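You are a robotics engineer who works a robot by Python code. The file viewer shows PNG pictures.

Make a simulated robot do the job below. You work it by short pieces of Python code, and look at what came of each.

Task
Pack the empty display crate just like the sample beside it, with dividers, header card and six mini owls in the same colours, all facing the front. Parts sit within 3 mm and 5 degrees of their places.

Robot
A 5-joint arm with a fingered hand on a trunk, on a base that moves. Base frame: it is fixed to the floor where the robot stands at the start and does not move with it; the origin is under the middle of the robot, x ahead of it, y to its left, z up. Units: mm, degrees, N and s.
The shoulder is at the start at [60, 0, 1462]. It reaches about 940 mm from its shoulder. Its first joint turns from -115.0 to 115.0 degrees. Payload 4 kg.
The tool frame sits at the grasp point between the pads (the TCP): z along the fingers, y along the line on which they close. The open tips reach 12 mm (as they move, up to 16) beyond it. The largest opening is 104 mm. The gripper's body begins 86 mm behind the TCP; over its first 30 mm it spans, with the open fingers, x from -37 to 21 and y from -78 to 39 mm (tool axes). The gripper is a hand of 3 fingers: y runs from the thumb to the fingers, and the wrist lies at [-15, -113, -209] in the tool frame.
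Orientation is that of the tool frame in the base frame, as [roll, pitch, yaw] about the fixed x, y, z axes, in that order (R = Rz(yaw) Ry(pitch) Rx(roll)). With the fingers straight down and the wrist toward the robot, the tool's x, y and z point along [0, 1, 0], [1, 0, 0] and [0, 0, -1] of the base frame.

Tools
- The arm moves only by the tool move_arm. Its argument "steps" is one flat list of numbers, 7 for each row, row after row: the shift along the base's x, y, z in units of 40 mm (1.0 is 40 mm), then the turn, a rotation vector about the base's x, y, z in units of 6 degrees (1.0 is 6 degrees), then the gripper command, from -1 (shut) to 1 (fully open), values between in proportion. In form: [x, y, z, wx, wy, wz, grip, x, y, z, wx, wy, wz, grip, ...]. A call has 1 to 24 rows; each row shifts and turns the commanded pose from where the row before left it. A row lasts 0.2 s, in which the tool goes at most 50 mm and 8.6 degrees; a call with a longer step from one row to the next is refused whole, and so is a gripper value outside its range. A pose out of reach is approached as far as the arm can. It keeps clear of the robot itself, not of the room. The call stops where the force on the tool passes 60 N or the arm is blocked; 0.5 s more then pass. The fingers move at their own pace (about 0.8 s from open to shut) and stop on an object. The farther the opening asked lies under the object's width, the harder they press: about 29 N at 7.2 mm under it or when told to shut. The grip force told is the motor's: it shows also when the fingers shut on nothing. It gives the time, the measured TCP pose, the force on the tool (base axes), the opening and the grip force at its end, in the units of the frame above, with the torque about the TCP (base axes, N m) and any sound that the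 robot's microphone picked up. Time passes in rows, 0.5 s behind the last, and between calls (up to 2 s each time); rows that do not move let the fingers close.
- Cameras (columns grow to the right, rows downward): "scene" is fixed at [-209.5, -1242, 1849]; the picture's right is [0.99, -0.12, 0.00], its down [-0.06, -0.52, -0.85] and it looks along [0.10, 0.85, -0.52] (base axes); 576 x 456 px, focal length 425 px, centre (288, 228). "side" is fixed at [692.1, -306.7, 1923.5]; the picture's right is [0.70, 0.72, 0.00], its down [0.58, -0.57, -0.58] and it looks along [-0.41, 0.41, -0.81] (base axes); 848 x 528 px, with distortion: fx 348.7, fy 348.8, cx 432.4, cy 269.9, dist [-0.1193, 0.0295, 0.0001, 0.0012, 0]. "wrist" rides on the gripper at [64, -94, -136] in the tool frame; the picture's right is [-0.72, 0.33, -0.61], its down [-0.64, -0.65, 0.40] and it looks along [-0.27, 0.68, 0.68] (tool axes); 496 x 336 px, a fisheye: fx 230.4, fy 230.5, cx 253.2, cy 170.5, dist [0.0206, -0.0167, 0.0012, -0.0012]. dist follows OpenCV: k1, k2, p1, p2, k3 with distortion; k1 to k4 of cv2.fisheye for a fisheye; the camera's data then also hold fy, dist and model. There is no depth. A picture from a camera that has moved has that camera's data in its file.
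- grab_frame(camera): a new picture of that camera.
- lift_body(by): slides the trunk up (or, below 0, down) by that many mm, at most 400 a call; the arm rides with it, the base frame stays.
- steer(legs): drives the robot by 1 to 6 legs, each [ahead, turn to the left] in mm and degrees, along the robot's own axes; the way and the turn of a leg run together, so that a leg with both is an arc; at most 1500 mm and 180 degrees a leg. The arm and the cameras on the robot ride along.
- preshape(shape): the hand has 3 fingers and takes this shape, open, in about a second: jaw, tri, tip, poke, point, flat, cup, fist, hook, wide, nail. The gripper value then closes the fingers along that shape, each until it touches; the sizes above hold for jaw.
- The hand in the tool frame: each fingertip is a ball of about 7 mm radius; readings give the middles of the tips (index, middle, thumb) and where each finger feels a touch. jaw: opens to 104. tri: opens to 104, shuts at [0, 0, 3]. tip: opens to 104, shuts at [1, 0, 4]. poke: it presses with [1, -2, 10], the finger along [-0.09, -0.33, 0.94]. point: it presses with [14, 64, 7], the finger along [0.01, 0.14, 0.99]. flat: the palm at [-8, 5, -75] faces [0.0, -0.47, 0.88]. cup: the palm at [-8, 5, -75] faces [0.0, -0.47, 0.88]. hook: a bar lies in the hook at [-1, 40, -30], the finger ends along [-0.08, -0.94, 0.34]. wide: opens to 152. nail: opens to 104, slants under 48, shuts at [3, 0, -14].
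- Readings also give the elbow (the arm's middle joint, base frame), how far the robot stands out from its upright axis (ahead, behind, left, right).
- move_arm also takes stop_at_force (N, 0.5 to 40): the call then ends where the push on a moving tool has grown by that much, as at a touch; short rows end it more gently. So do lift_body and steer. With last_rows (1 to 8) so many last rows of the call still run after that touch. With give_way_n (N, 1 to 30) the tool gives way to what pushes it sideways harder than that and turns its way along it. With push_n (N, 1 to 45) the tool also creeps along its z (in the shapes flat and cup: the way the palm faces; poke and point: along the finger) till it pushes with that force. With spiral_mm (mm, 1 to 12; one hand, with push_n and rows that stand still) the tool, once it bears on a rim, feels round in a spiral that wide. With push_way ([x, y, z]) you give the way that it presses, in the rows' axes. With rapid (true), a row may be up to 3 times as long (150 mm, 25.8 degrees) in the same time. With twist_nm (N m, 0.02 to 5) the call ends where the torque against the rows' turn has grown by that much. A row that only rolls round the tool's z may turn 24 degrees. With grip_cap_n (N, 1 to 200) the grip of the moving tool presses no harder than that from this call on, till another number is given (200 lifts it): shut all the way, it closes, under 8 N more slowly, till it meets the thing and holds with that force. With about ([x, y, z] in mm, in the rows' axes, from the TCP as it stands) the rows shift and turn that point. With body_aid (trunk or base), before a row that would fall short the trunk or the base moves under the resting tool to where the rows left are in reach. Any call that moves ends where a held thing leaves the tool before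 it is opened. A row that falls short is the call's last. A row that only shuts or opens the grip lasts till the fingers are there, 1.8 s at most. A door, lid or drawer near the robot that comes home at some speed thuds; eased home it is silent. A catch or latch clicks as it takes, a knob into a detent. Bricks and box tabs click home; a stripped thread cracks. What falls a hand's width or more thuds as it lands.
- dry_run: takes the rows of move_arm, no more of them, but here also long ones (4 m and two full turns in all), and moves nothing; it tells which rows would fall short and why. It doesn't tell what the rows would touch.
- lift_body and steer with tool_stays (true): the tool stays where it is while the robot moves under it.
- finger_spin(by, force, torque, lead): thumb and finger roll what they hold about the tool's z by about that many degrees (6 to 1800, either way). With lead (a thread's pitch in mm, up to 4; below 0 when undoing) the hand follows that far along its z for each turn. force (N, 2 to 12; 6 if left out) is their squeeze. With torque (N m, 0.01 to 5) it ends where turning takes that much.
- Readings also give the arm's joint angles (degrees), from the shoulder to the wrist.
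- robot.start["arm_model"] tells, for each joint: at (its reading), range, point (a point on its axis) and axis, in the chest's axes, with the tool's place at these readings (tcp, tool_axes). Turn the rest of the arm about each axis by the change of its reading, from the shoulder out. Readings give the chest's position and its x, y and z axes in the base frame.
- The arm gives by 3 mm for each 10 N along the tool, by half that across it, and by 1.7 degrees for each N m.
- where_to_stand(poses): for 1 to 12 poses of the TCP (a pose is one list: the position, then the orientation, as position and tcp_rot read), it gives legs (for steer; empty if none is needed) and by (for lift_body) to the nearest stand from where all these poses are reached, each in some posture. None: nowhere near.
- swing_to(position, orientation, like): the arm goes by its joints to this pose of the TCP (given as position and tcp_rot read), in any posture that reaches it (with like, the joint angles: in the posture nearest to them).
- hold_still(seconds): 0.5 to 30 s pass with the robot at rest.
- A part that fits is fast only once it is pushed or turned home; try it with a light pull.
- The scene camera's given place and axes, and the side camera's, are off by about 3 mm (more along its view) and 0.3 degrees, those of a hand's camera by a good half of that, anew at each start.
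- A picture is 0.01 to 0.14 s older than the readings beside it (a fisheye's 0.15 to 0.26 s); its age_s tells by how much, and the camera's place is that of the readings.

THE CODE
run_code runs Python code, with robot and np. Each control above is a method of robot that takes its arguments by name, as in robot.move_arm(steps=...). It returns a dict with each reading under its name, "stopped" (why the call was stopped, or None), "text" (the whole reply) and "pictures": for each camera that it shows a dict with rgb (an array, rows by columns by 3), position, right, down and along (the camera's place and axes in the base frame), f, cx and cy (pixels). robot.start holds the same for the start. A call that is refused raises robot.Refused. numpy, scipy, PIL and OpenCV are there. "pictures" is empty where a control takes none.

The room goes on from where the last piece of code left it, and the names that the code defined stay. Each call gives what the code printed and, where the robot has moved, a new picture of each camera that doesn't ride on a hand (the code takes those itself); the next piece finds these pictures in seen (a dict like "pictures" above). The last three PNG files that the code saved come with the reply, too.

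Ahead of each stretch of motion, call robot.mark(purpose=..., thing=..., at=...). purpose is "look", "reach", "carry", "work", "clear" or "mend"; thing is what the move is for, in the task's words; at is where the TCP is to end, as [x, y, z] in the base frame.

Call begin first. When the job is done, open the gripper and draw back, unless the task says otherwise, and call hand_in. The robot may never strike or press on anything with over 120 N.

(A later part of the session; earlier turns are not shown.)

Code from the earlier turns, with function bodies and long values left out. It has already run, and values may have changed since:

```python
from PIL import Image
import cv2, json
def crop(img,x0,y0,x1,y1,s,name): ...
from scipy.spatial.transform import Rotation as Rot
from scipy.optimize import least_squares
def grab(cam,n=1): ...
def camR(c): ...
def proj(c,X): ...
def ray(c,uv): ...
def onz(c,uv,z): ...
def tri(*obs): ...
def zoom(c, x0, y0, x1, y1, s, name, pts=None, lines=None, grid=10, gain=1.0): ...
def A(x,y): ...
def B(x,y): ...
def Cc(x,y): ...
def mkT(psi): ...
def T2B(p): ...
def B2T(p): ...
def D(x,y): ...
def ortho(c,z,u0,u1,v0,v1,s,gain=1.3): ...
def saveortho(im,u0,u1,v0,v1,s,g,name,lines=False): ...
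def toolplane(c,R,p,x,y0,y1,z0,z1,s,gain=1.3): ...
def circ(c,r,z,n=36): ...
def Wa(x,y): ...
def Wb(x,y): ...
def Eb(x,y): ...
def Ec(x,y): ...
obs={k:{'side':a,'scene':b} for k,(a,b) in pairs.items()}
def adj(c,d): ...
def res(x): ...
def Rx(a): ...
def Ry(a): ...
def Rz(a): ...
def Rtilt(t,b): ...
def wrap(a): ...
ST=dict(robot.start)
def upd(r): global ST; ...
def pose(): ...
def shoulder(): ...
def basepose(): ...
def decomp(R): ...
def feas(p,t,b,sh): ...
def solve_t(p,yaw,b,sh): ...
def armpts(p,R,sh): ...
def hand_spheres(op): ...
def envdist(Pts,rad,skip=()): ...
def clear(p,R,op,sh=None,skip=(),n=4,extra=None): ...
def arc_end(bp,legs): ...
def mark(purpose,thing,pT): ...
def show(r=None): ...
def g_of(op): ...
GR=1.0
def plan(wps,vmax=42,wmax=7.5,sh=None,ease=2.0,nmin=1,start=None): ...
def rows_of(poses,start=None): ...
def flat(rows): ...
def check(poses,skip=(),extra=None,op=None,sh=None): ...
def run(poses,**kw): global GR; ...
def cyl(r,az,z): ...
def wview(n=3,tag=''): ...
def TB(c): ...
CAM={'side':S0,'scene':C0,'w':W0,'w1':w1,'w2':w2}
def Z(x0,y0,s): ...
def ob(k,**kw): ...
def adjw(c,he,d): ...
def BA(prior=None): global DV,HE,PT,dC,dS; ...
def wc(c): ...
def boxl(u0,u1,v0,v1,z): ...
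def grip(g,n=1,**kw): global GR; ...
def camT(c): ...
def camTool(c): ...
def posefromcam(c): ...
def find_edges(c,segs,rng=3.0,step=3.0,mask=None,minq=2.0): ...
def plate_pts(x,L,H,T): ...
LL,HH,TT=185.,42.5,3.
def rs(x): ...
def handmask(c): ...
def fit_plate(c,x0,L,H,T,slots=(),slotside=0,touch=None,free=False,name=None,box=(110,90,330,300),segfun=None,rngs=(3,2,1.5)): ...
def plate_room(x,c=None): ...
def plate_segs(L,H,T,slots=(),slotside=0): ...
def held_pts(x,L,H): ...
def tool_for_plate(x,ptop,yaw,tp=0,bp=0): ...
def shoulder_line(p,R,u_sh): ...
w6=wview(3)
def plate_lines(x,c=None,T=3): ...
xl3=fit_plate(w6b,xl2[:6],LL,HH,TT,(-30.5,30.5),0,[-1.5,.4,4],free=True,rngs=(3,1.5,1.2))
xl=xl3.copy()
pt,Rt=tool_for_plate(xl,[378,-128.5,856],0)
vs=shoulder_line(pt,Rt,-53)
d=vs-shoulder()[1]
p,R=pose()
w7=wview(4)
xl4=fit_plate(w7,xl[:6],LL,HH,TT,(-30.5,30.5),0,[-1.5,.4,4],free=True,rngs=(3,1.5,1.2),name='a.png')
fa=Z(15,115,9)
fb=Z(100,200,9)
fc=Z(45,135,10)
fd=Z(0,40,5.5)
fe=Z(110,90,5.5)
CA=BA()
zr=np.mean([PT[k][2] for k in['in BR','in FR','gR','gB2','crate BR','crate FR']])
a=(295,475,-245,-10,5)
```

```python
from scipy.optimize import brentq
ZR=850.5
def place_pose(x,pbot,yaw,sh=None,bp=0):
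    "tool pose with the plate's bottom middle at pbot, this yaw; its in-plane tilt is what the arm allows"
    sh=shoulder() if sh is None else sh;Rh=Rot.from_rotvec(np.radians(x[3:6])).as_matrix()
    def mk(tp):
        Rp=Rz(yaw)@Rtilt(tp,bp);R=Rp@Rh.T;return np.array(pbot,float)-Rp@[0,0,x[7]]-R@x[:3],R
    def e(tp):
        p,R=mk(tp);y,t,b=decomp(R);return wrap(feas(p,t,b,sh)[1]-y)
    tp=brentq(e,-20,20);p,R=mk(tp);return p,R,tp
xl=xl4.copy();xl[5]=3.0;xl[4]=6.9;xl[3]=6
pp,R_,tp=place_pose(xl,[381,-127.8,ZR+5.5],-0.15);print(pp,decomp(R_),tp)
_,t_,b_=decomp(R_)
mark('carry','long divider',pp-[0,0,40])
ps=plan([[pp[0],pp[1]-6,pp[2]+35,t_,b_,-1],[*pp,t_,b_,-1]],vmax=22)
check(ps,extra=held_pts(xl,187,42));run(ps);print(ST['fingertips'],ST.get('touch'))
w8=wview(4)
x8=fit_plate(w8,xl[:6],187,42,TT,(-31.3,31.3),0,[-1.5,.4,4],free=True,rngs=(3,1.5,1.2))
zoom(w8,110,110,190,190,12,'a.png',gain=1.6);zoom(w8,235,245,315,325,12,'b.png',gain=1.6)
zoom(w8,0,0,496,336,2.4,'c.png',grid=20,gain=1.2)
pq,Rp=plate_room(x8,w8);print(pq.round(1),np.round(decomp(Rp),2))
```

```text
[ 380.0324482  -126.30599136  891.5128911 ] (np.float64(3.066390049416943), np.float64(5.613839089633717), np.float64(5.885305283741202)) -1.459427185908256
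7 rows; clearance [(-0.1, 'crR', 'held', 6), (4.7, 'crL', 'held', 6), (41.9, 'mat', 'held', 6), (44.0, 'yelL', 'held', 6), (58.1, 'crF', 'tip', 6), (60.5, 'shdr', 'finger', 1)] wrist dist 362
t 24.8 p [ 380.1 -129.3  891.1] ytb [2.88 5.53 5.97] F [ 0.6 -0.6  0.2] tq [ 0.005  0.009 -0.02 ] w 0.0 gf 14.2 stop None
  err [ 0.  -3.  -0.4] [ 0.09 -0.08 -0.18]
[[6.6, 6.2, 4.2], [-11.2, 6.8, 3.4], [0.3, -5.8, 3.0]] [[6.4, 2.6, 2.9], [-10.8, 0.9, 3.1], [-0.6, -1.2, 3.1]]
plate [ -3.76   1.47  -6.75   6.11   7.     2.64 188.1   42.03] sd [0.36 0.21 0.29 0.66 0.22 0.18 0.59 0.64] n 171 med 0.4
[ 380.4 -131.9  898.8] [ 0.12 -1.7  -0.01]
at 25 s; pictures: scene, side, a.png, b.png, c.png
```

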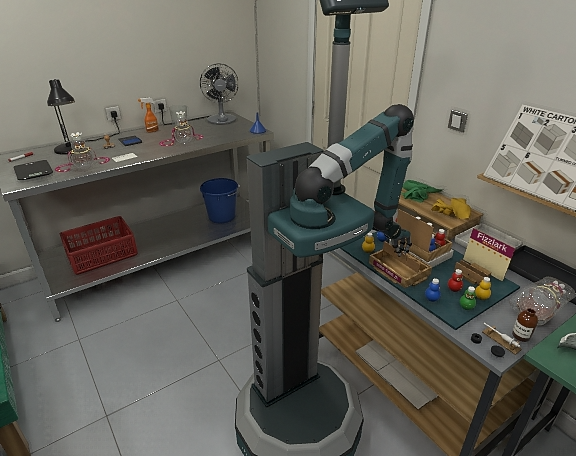

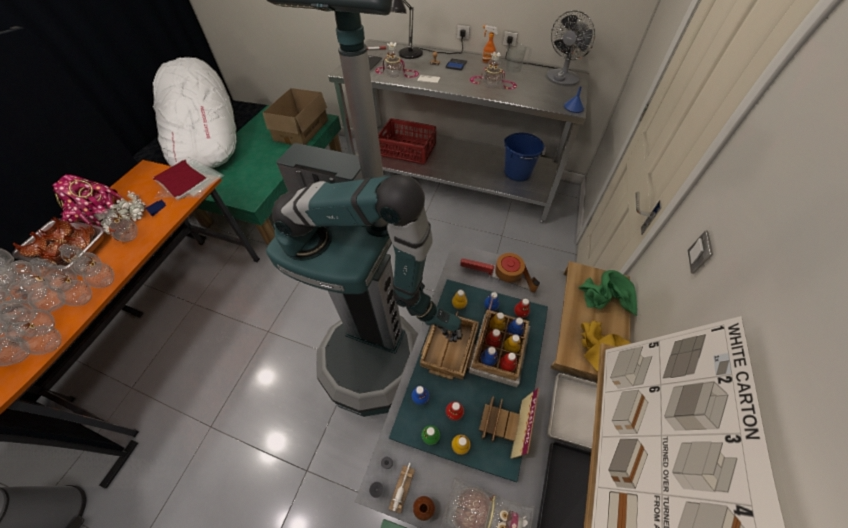

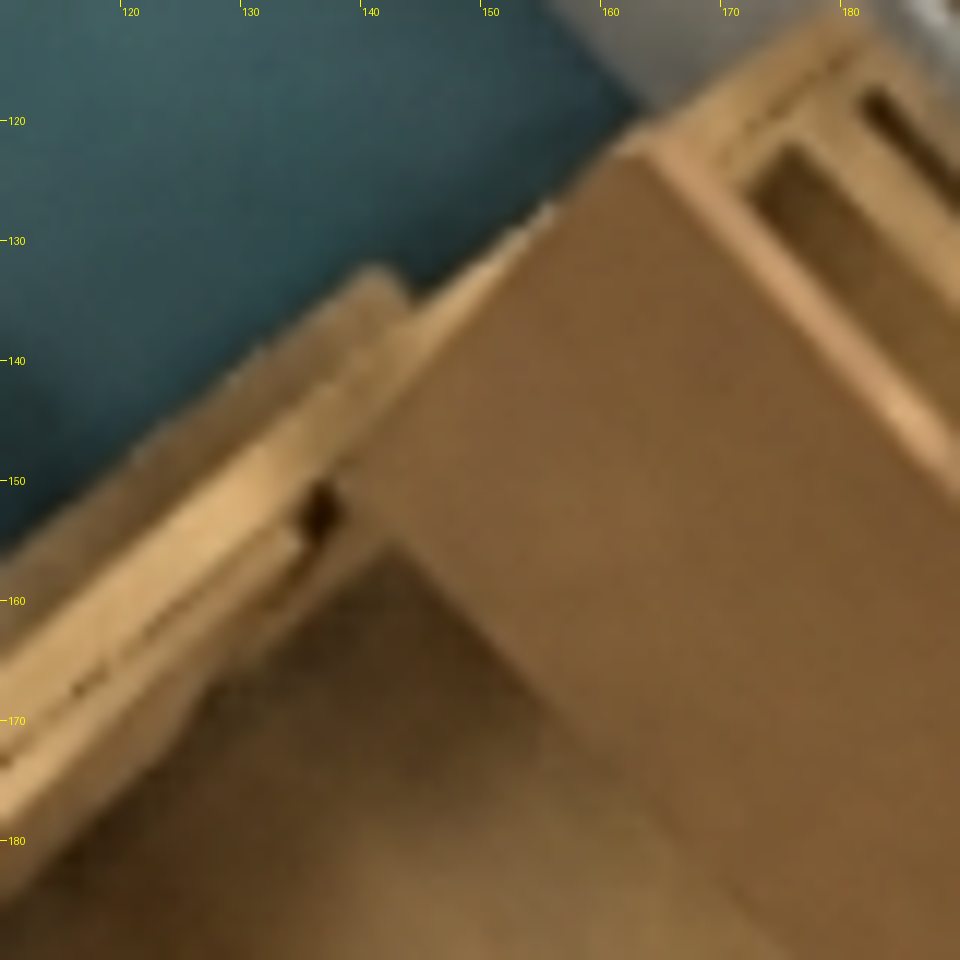

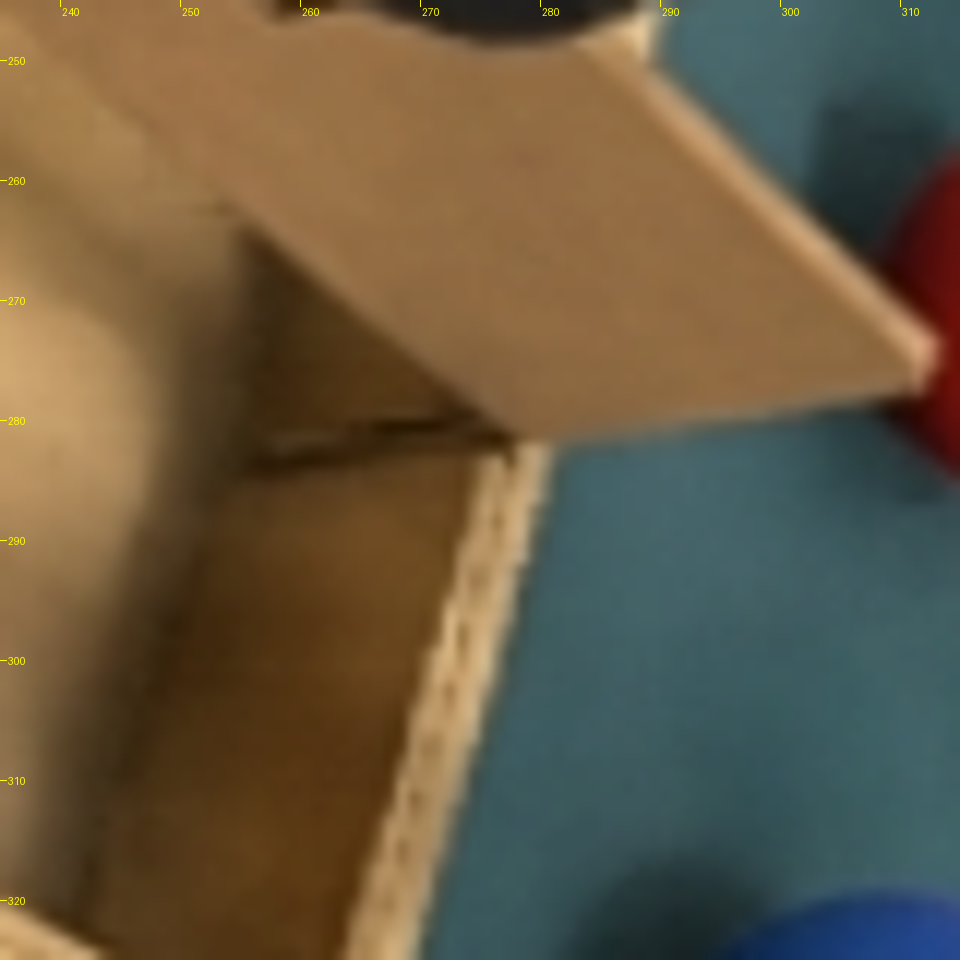

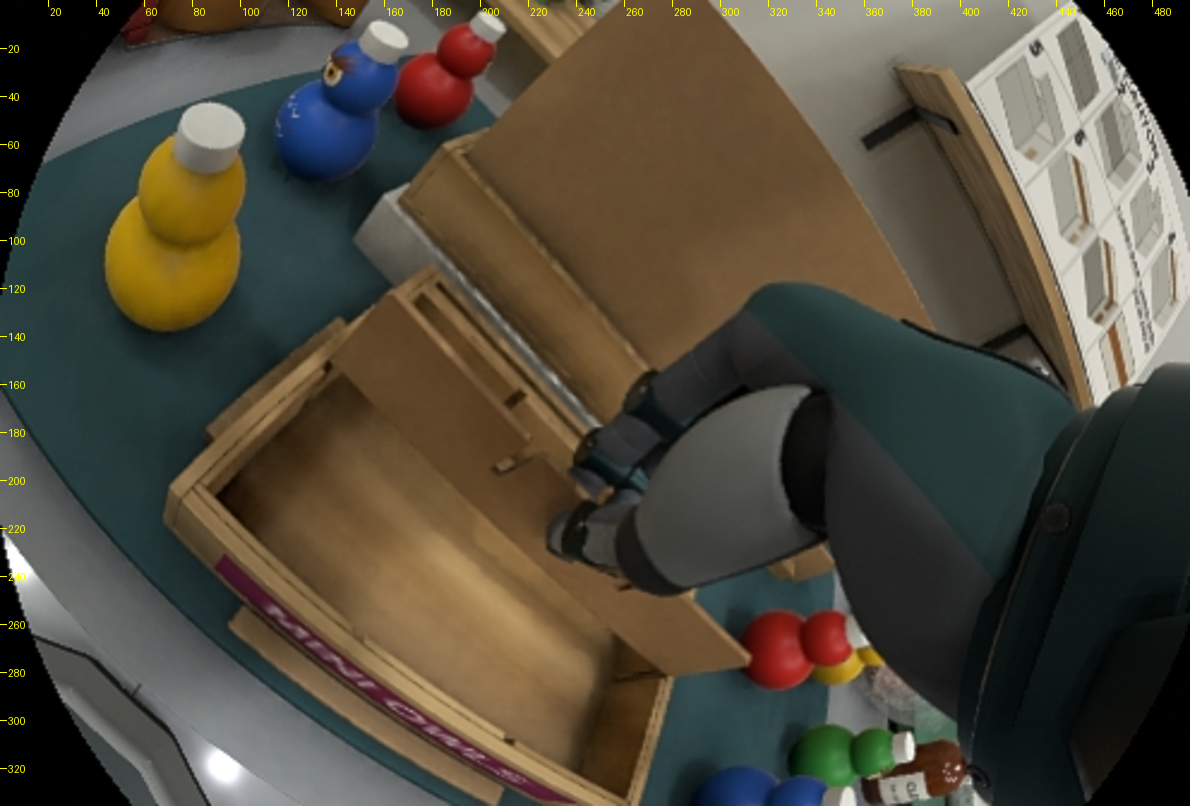

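```python
CR=dict(u0=312.4,u1=458.3,v0=-227.7,v1=-28.0,iu0=320.8,iu1=441.7,iv0=-219.6,iv1=-36.0)
def crate_segs(CR):
    z=ZR;c=CR;S={}
    def add(k,a,b): S[k]=(np.array(a,float),np.array(b,float))
    add('oR',(c['u0']+3,c['v0'],z),(c['u1']-3,c['v0'],z));add('oL',(c['u0']+3,c['v1'],z),(c['u1']-3,c['v1'],z))
    add('oF',(c['u0'],c['v0']+3,z),(c['u0'],c['v1']-3,z));add('oB',(c['u1'],c['v0']+3,z),(c['u1'],c['v1']-3,z))
    for nm,v in(('R',c['iv0']),('L',c['iv1'])):
        add('i'+nm+'1',(c['iu0']+3,v,z),(376,v,z));add('i'+nm+'2',(386,v,z),(c['iu1']-3,v,z))
    for nm,u in(('F',c['iu0']),('B',c['iu1'])):
        for j,(a,b) in enumerate(((-216,-164),(-154,-101),(-91,-39))): add('i'+nm+str(j),(u,a,z),(u,b,z))
    return S
def polymask(c,polys,dil=3):
    m=np.zeros(c['rgb'].shape[:2],np.uint8)
    for P_ in polys: cv2.fillPoly(m,[cv2.convexHull(np.round(P_).astype(np.int32))],1)
    return cv2.dilate(m,np.ones((2*dil+1,2*dil+1),np.uint8))>0
def platemask(c,x):
    P_=plate_pts(x,0,0,0);ct=camTool(c);L,H=x[6],x[7];ss=np.linspace(-L/2,L/2,7)
    return polymask(c,[np.array([proj(ct,P_(s,n,h)) for s in ss[i:i+2] for n in(-1.5,1.5) for h in(0,H)]) for i in range(6)])
def reg_crate(c,mask=None,name=None,box=(40,90,320,336),skip=(),sig=(1.5,.2),rngs=(3,1.5,1.2),s_=4.2):
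    c0=camT(wc(c));m=handmask(c)|(c['f32'].max(2)<6)
    if mask is not None: m=m|mask
    S={k:v for k,v in crate_segs(CR).items() if k not in skip};ks=list(S);segs=np.array([S[k] for k in ks]);d=np.zeros(6)
    for rng in rngs:
        E=find_edges(adj(c0,d),segs,rng=rng,step=2,mask=m,minq=6)
        ii=np.array([e[0] for e in E]);ss=np.array([e[1] for e in E])[:,None];uv=np.array([e[2] for e in E]);nr=np.array([e[3] for e in E])
        X=segs[ii,0]*(1-ss)+segs[ii,1]*ss
        f=lambda d: np.r_[((proj(adj(c0,d),X)-uv)*nr).sum(1)/.5,d[:3]/sig[0],d[3:]/sig[1]]
        s=least_squares(f,d,loss='cauchy');d=s.x
    r=s.fun[:-6]*.5
    print('cam corr',d.round(2),{k:(int((ii==i).sum()),round(float(np.median(r[ii==i])),2)) for i,k in enumerate(ks) if (ii==i).any()})
    cc=adj(c0,d)
    if name: zoom(cc,*box,s_,name,gain=1.6,lines=list(segs))
    return cc
def tool_from(cc,c):
    "tool pose in the table frame, from a registered camera"
    ct=camTool(c);R=camR(cc).T@camR(ct);return cc['position']-R@ct['position'],R
def corners(x,p,R):
    P_=plate_pts(x,0,0,0);return np.array([p+R@P_(s*x[6]/2,0,h*x[7]) for s,h in((1,1),(-1,1),(1,0),(-1,0))])
c7=reg_crate(w7,platemask(w7,xl4));c6=reg_crate(w6,platemask(w6,xl3))
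c8=reg_crate(w8,platemask(w8,x8),name='a.png')
p,R=tool_from(c8,w8);print(p.round(2),np.round(decomp(R),2),posefromcam(w8)[0].round(1));print(corners(x8,p,R).round(1))
```

```text
cam corr [ 0.83  1.93 -0.23 -0.44  0.27  0.06] {'oR': (48, 0.09), 'oL': (56, -0.2), 'oF': (95, 0.1), 'oB': (16, -0.21), 'iR1': (20, -0.14), 'iR2': (17, 0.2), 'iL1': (23, 0.2), 'iL2': (19, 0.09), 'iF0': (23, 0.11), 'iF1': (27, 0.1), 'iF2': (27, -0.11), 'iB0': (18, -0.3), 'iB1': (21, 0.1), 'iB2': (21, -0.01)}
cam corr [-11.16   2.7   -3.46  -0.46  -2.35  -0.28] {'oR': (54, -0.23), 'oL': (16, 0.08), 'oF': (38, -0.19), 'oB': (64, -0.13), 'iR1': (23, 0.22), 'iR2': (18, 0.08), 'iL2': (16, 0.14), 'iF0': (8, 0.46), 'iF1': (4, 0.85), 'iB0': (15, 0.8), 'iB1': (17, 0.91), 'iB2': (15, 0.72)}
cam corr [-2.18 -1.43 -0.52  0.93 -0.85  0.53] {'oR': (21, 0.1), 'oL': (38, -0.14), 'oF': (66, -0.45), 'oB': (39, 0.03), 'iR1': (23, -0.18), 'iL1': (30, 0.16), 'iF0': (23, 0.01), 'iF1': (32, 0.33), 'iF2': (37, 0.26)}
[ 379.78 -127.25  891.55] [3.39 4.57 6.9 ] [ 379.5 -128.8  891.6]
[[ 380.1  -34.5  861. ]
 [ 382.3 -222.4  852.4]
 [ 379.5  -36.5  903. ]
 [ 381.7 -224.4  894.4]]
at 25 s; pictures: a.png
```

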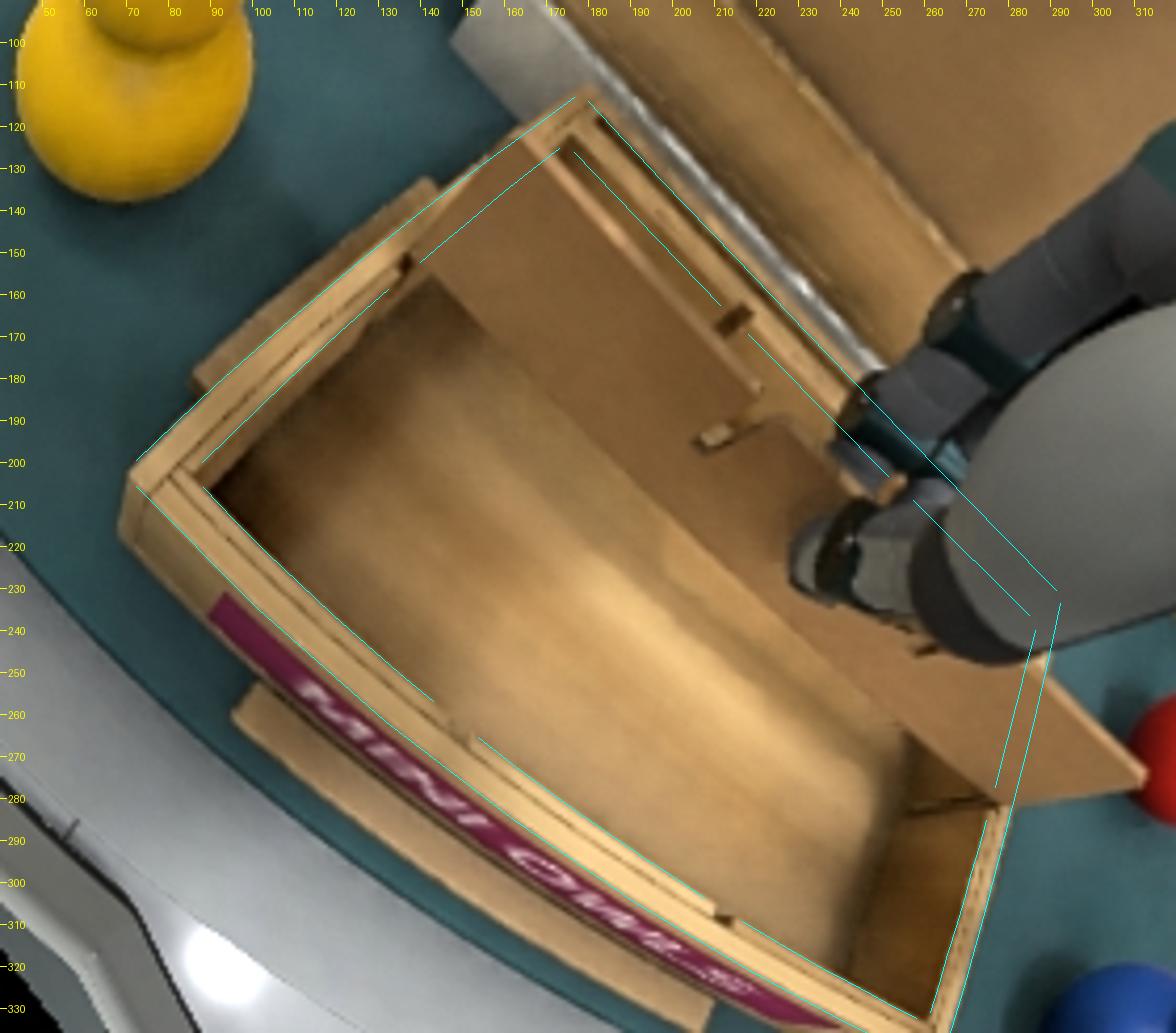

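```python
a=(300,470,-240,-15,5)
saveortho(ortho(wc(w8),ZR,*a,gain=1.6),*a,10,'a.png')
p,R=posefromcam(w8);print(corners(x8,p,R).round(1),B2T(wc(w8)['position']))
def two(c,name,z=ZR,gain=1.8):
    a1=(365,400,-50,-20,18);a2=(365,400,-240,-210,18)
    saveortho(ortho(c,z,*a1,gain=gain),*a1,5,'t1.png');saveortho(ortho(c,z,*a2,gain=gain),*a2,5,'t2.png')
    I1=Image.open('t1.png');I2=Image.open('t2.png');I=Image.new('RGB',(I1.width*2+10,I1.height));I.paste(I1,(0,0));I.paste(I2,(I1.width+10,0))
    import os;os.remove('t1.png');os.remove('t2.png');I.save(name)
two(wc(w8),'b.png')
```

```text
[[ 380.2  -36.6  859.5]
 [ 380.6 -224.6  854. ]
 [ 380.2  -37.9  901.5]
 [ 380.6 -225.9  896. ]] [ 269.23103604  -57.78087243 1012.06872663]
at 25 s; pictures: a.png, b.png
```

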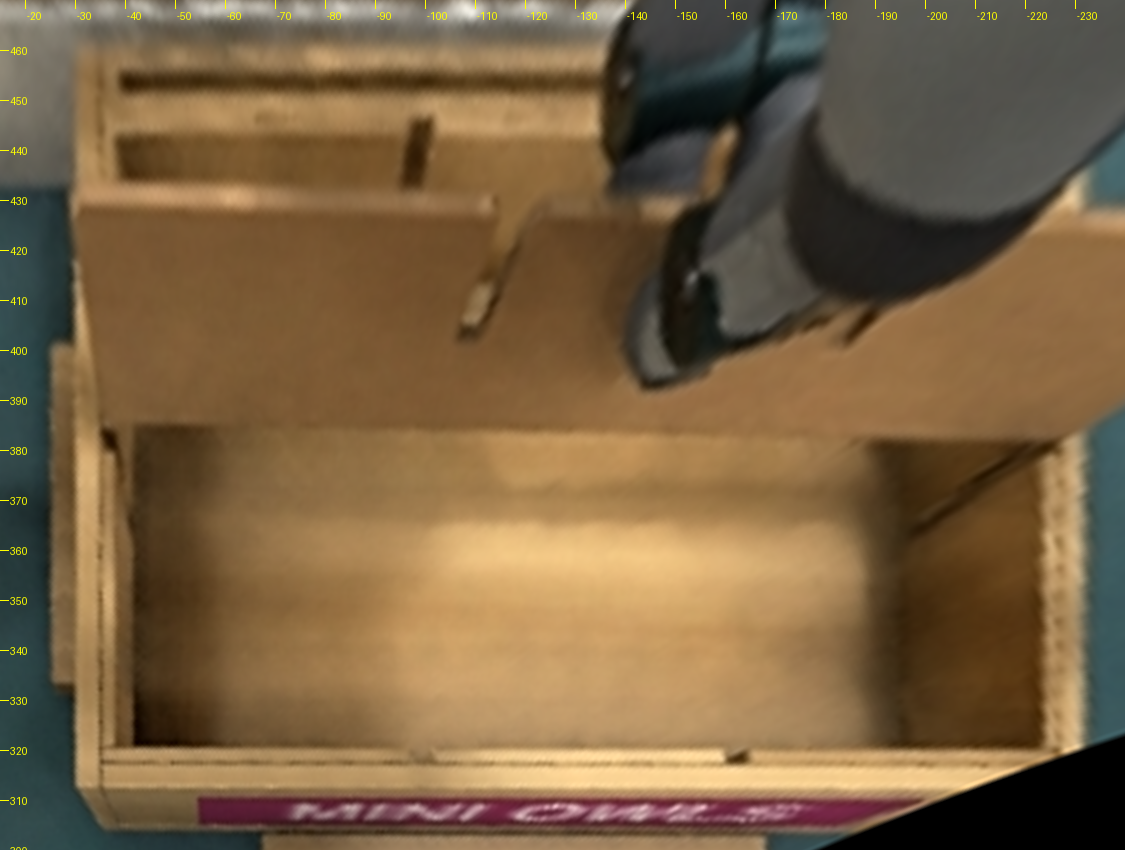

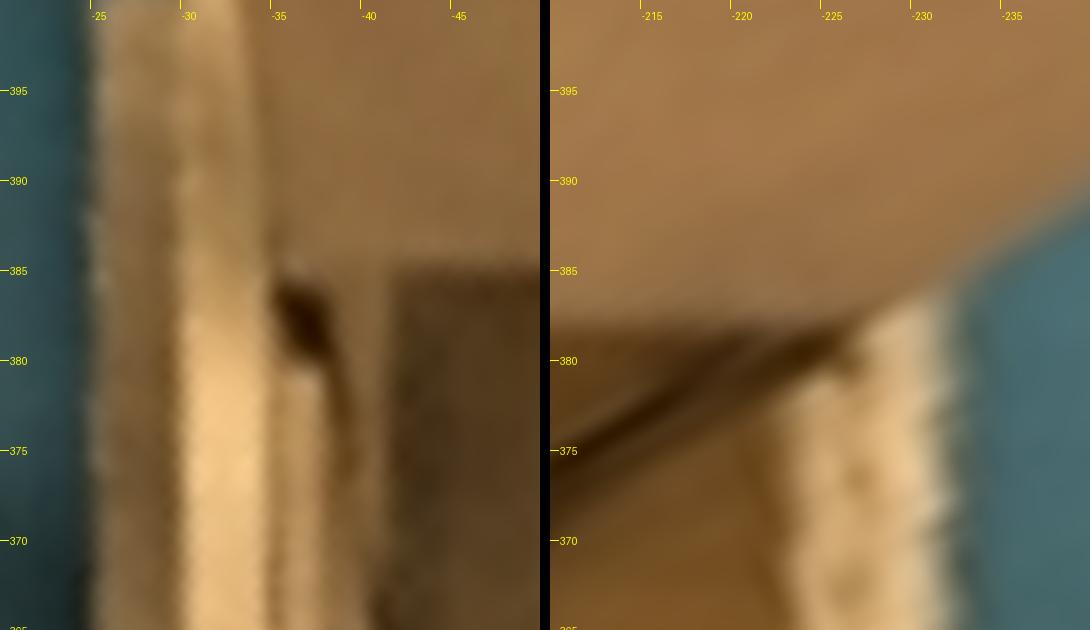

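```python
def nudge(ds,rv=None,g=None,**kw):
    "rows of small shifts in the table frame; the yaw follows the arm's plane"
    global GR
    p,R=pose();_,t,b=decomp(R);sh=shoulder();R=feas(p,t,b,sh)[0];rows=[]
    for i,d in enumerate(ds):
        d=np.array(d,float);dt,db=(0,0) if rv is None else rv[i]
        p=p+d;t+=dt;b+=db;R2=feas(p,t,b,sh)[0];dv=Rot.from_matrix(R2@R.T).as_rotvec();R=R2
        gi=GR if g is None else (g[i] if np.ndim(g) else g)
        rows.append(list(T2B(d)/40)+list(np.degrees(T2B(dv))/6)+[gi])
    r=upd(robot.move_arm(steps=flat(rows),**kw));GR=gi;show();print('  ',r['fingertips'],r.get('touch'),[l for l in r['text'].split('\n') if any(k in l for k in('sound','spiral','heard','felt','since'))]);return r
nudge([[0,0.8,-0.5]]+[[0,0,-2.5]]*5,stop_at_force=3)
w9=wview(4)
x9=fit_plate(w9,x8[:6],188,42,TT,(-31.3,31.3),0,[-1.5,.4,4],free=False,rngs=(4,2,1.2))
p,R=posefromcam(w9);print(corners(x9,p,R).round(1))
a=(300,470,-240,-15,5)
saveortho(ortho(wc(w9),ZR+1.5,*a,gain=1.6),*a,10,'a.png');two(wc(w9),'b.png',ZR+1.5)
```

```text
t 26.5 p [ 379.7 -127.   877.9] ytb [2.87 5.43 5.97] F [-0.4 -1.4  1.1] tq [0.027 0.008 0.01 ] w 0.0 gf 14.4 stop None
   [[6.6, 6.2, 4.2], [-10.8, 6.0, 4.2], [0.3, -5.8, 3.0]] [[5.4, 2.0, 3.2], [-11.0, 1.4, 2.9], [0.5, -0.7, 2.8]] []
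plate [ -4.62   1.16  -6.94   6.68  10.54   2.45 188.01  42.  ] sd [0.16 0.3  0.33 0.21 0.2  0.16 0.1  0.1 ] n 165 med 0.56
[[ 379.6  -33.8  852.9]
 [ 380.7 -221.1  835.7]
 [ 380.2  -37.7  894.8]
 [ 381.3 -224.9  877.5]]
at 26 s; pictures: scene, side, a.png, b.png
```

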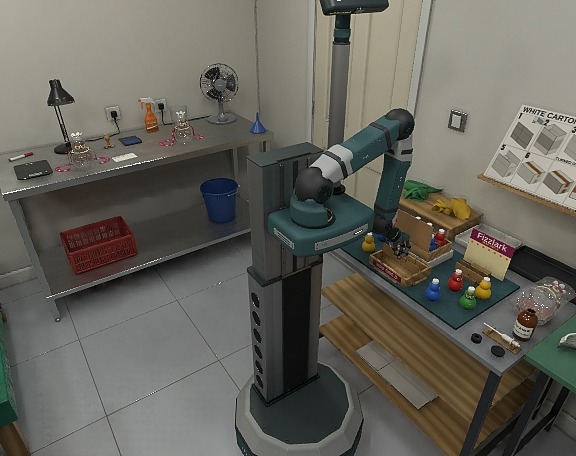

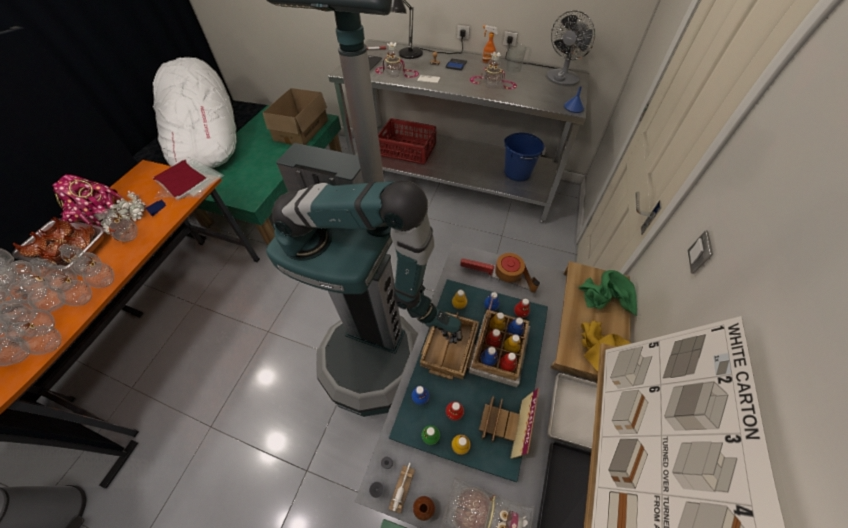

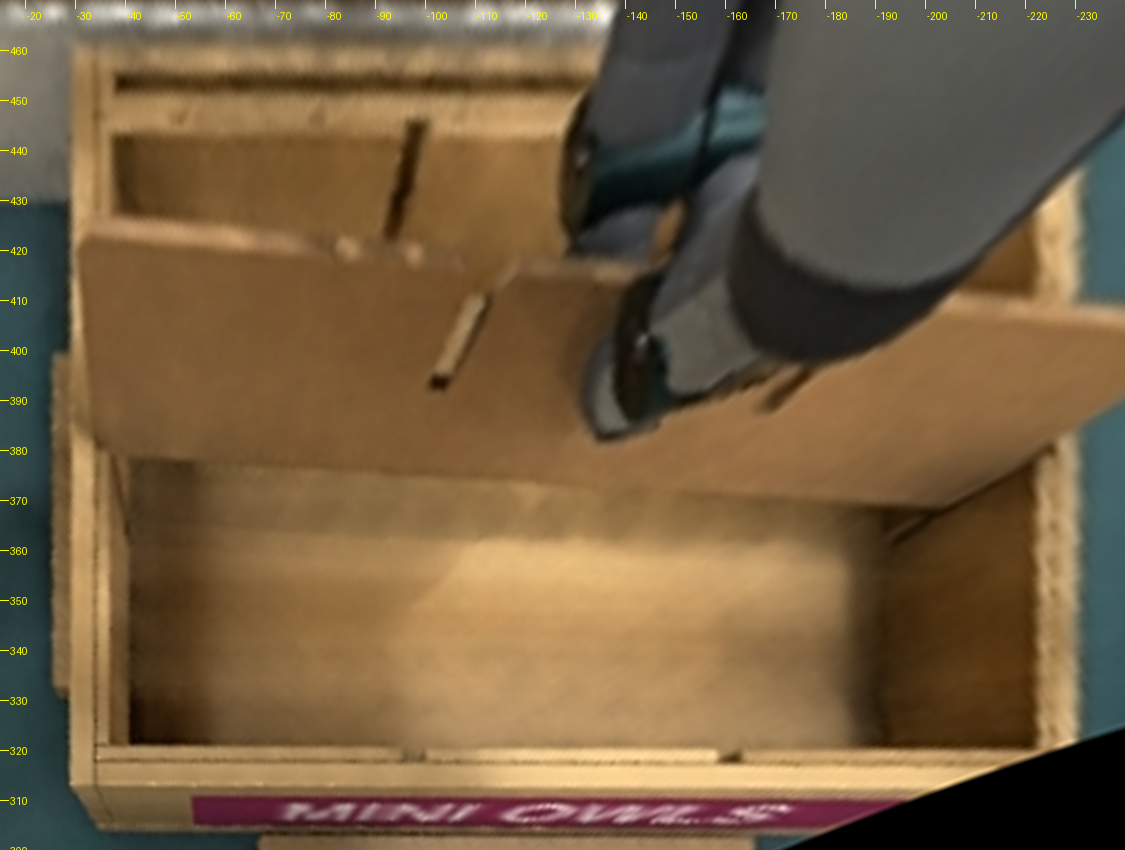

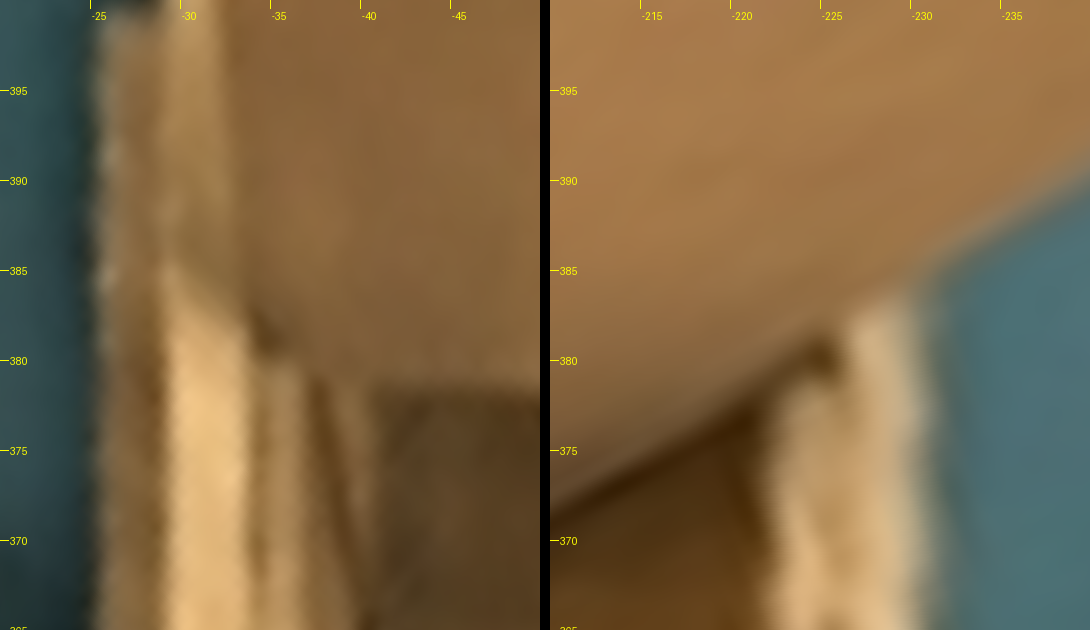

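```python
nudge([[0.2,-1.4,0],[0,0,-1.5],[0,0,-2],[0,0,-2]],stop_at_force=3)
w10=wview(4)
x10=fit_plate(w10,x9[:6],188,42,TT,(-31.3,31.3),0,[-1.5,.4,4],free=False,rngs=(4,2,1.2))
p,R=posefromcam(w10);print(corners(x10,p,R).round(1))
a=(300,470,-240,-15,5)
saveortho(ortho(wc(w10),ZR+1.5,*a,gain=1.6),*a,10,'a.png');two(wc(w10),'b.png',ZR+1.5)
```

```text
t 27.8 p [ 380.7 -129.2  870.7] ytb [2.87 5.53 5.87] F [ 0.   1.1 -1.1] tq [-0.009 -0.018  0.01 ] w 0.0 gf 14.0 stop None
   [[6.6, 6.2, 4.2], [-10.8, 6.0, 4.2], [0.3, -5.8, 3.0]] [[5.9, 2.1, 2.2], [-10.9, 1.1, 2.7], [-0.7, -0.9, 3.2]] []
plate [ -5.84  -3.09 -13.76   5.3   11.3   -0.41 188.    42.  ] sd [0.16 0.35 0.4  0.24 0.22 0.16 0.1  0.1 ] n 173 med 0.91
[[ 370.6  -34.3  853.4]
 [ 381.4 -221.1  834.5]
 [ 370.3  -38.6  895.2]
 [ 381.1 -225.3  876.3]]
at 28 s; pictures: scene, side, a.png, b.png
```

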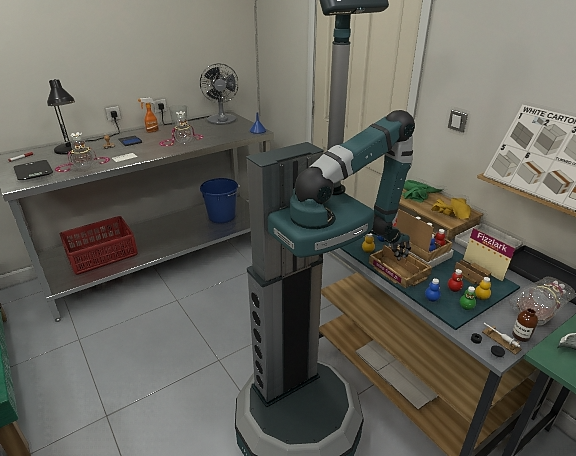

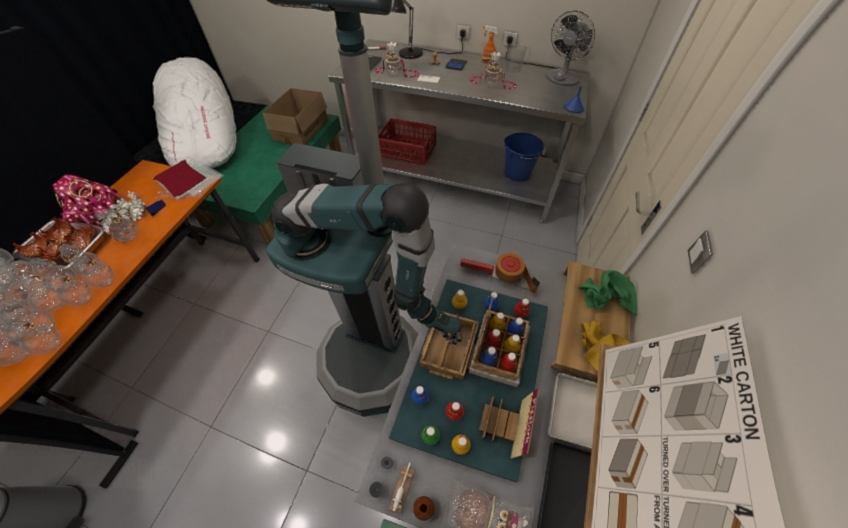

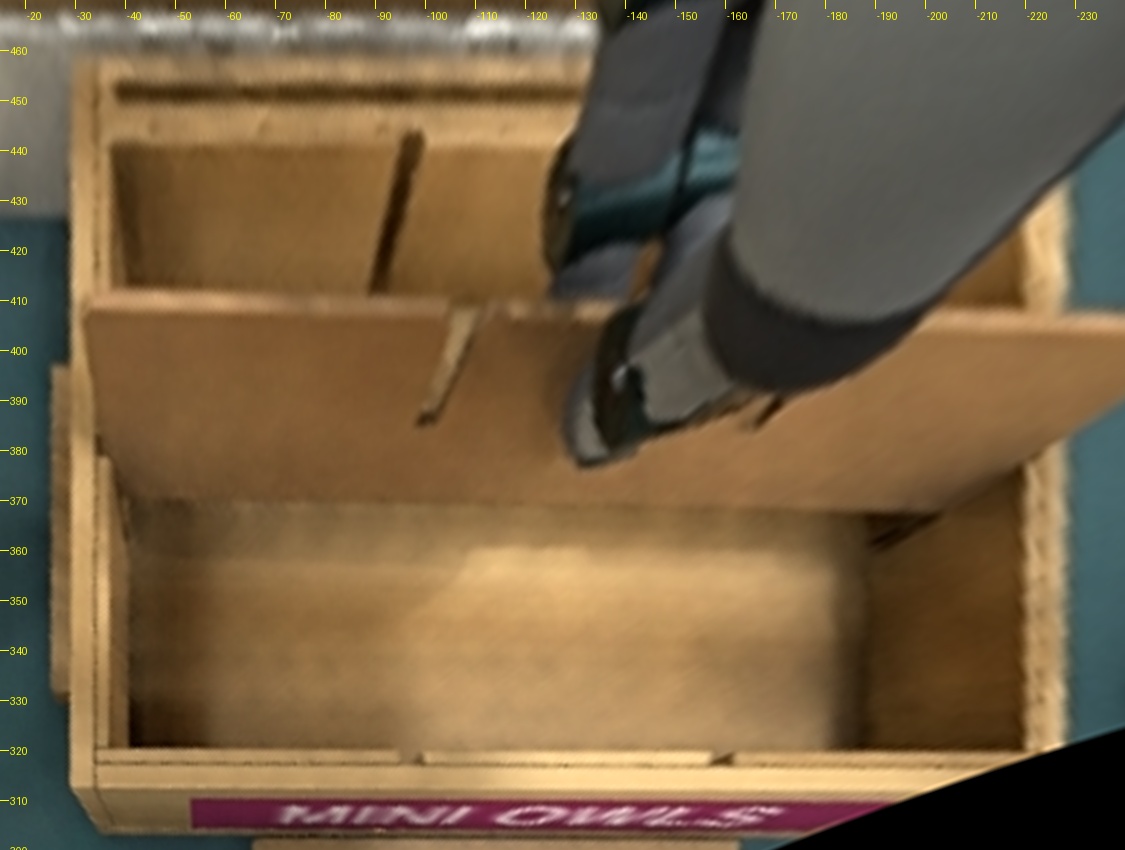

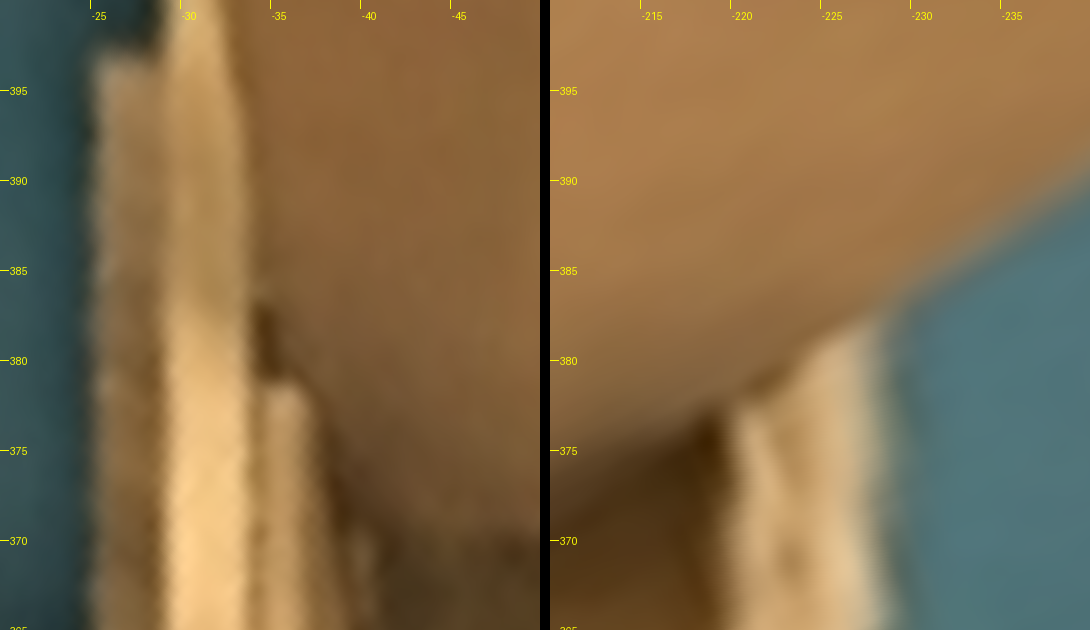

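```python
mark('work','long divider',[380.5,-128.5,850])
nudge([[0,0.3,-4],[0,0.2,-4],[0,0,-4],[0,0,-4],[0,0,-2],[0,0,-2],[0,0,-1.5],[0,0,-1.5],[0,0,-1.5],[0,0,-1.5]],stop_at_force=5)
w11=wview(4)
x11=fit_plate(w11,x8[:6],188,42,TT,(-31.3,31.3),0,[-1.5,.4,4],free=False,rngs=(4,2,1.2),name='b.png')
p,R=posefromcam(w11);print(corners(x11,p,R).round(1))
a=(300,470,-240,-15,5)
saveortho(ortho(wc(w11),ZR+1,*a,gain=1.6),*a,10,'a.png')
```

```text
t 29.9 p [ 380.5 -129.7  854.4] ytb [2.88 5.53 5.97] F [0.5 0.2 1.3] tq [ 0.004 -0.014  0.   ] w 0.0 gf 14.2 stop stopped in row 8: the force on the tool changed by as much as was asked; the commanded pose now lies on the row's line, as far along as the tool got
   [[6.6, 6.2, 4.2], [-11.0, 5.9, 2.1], [0.3, -5.8, 3.0]] [[6.2, 2.3, 2.5], [-11.1, 1.1, 3.0], [-0.4, -0.8, 2.5]] []
plate [ -2.03   1.61  -7.01   6.26   5.42   2.74 188.    41.99] sd [0.21 0.17 0.21 0.15 0.2  0.15 0.1  0.1 ] n 171 med 0.37
[[ 381.3  -36.6  819.3]
 [ 380.8 -224.7  819.3]
 [ 381.5  -36.6  861.3]
 [ 380.9 -224.6  861.3]]
at 30 s; pictures: scene, side, b.png, a.png
```

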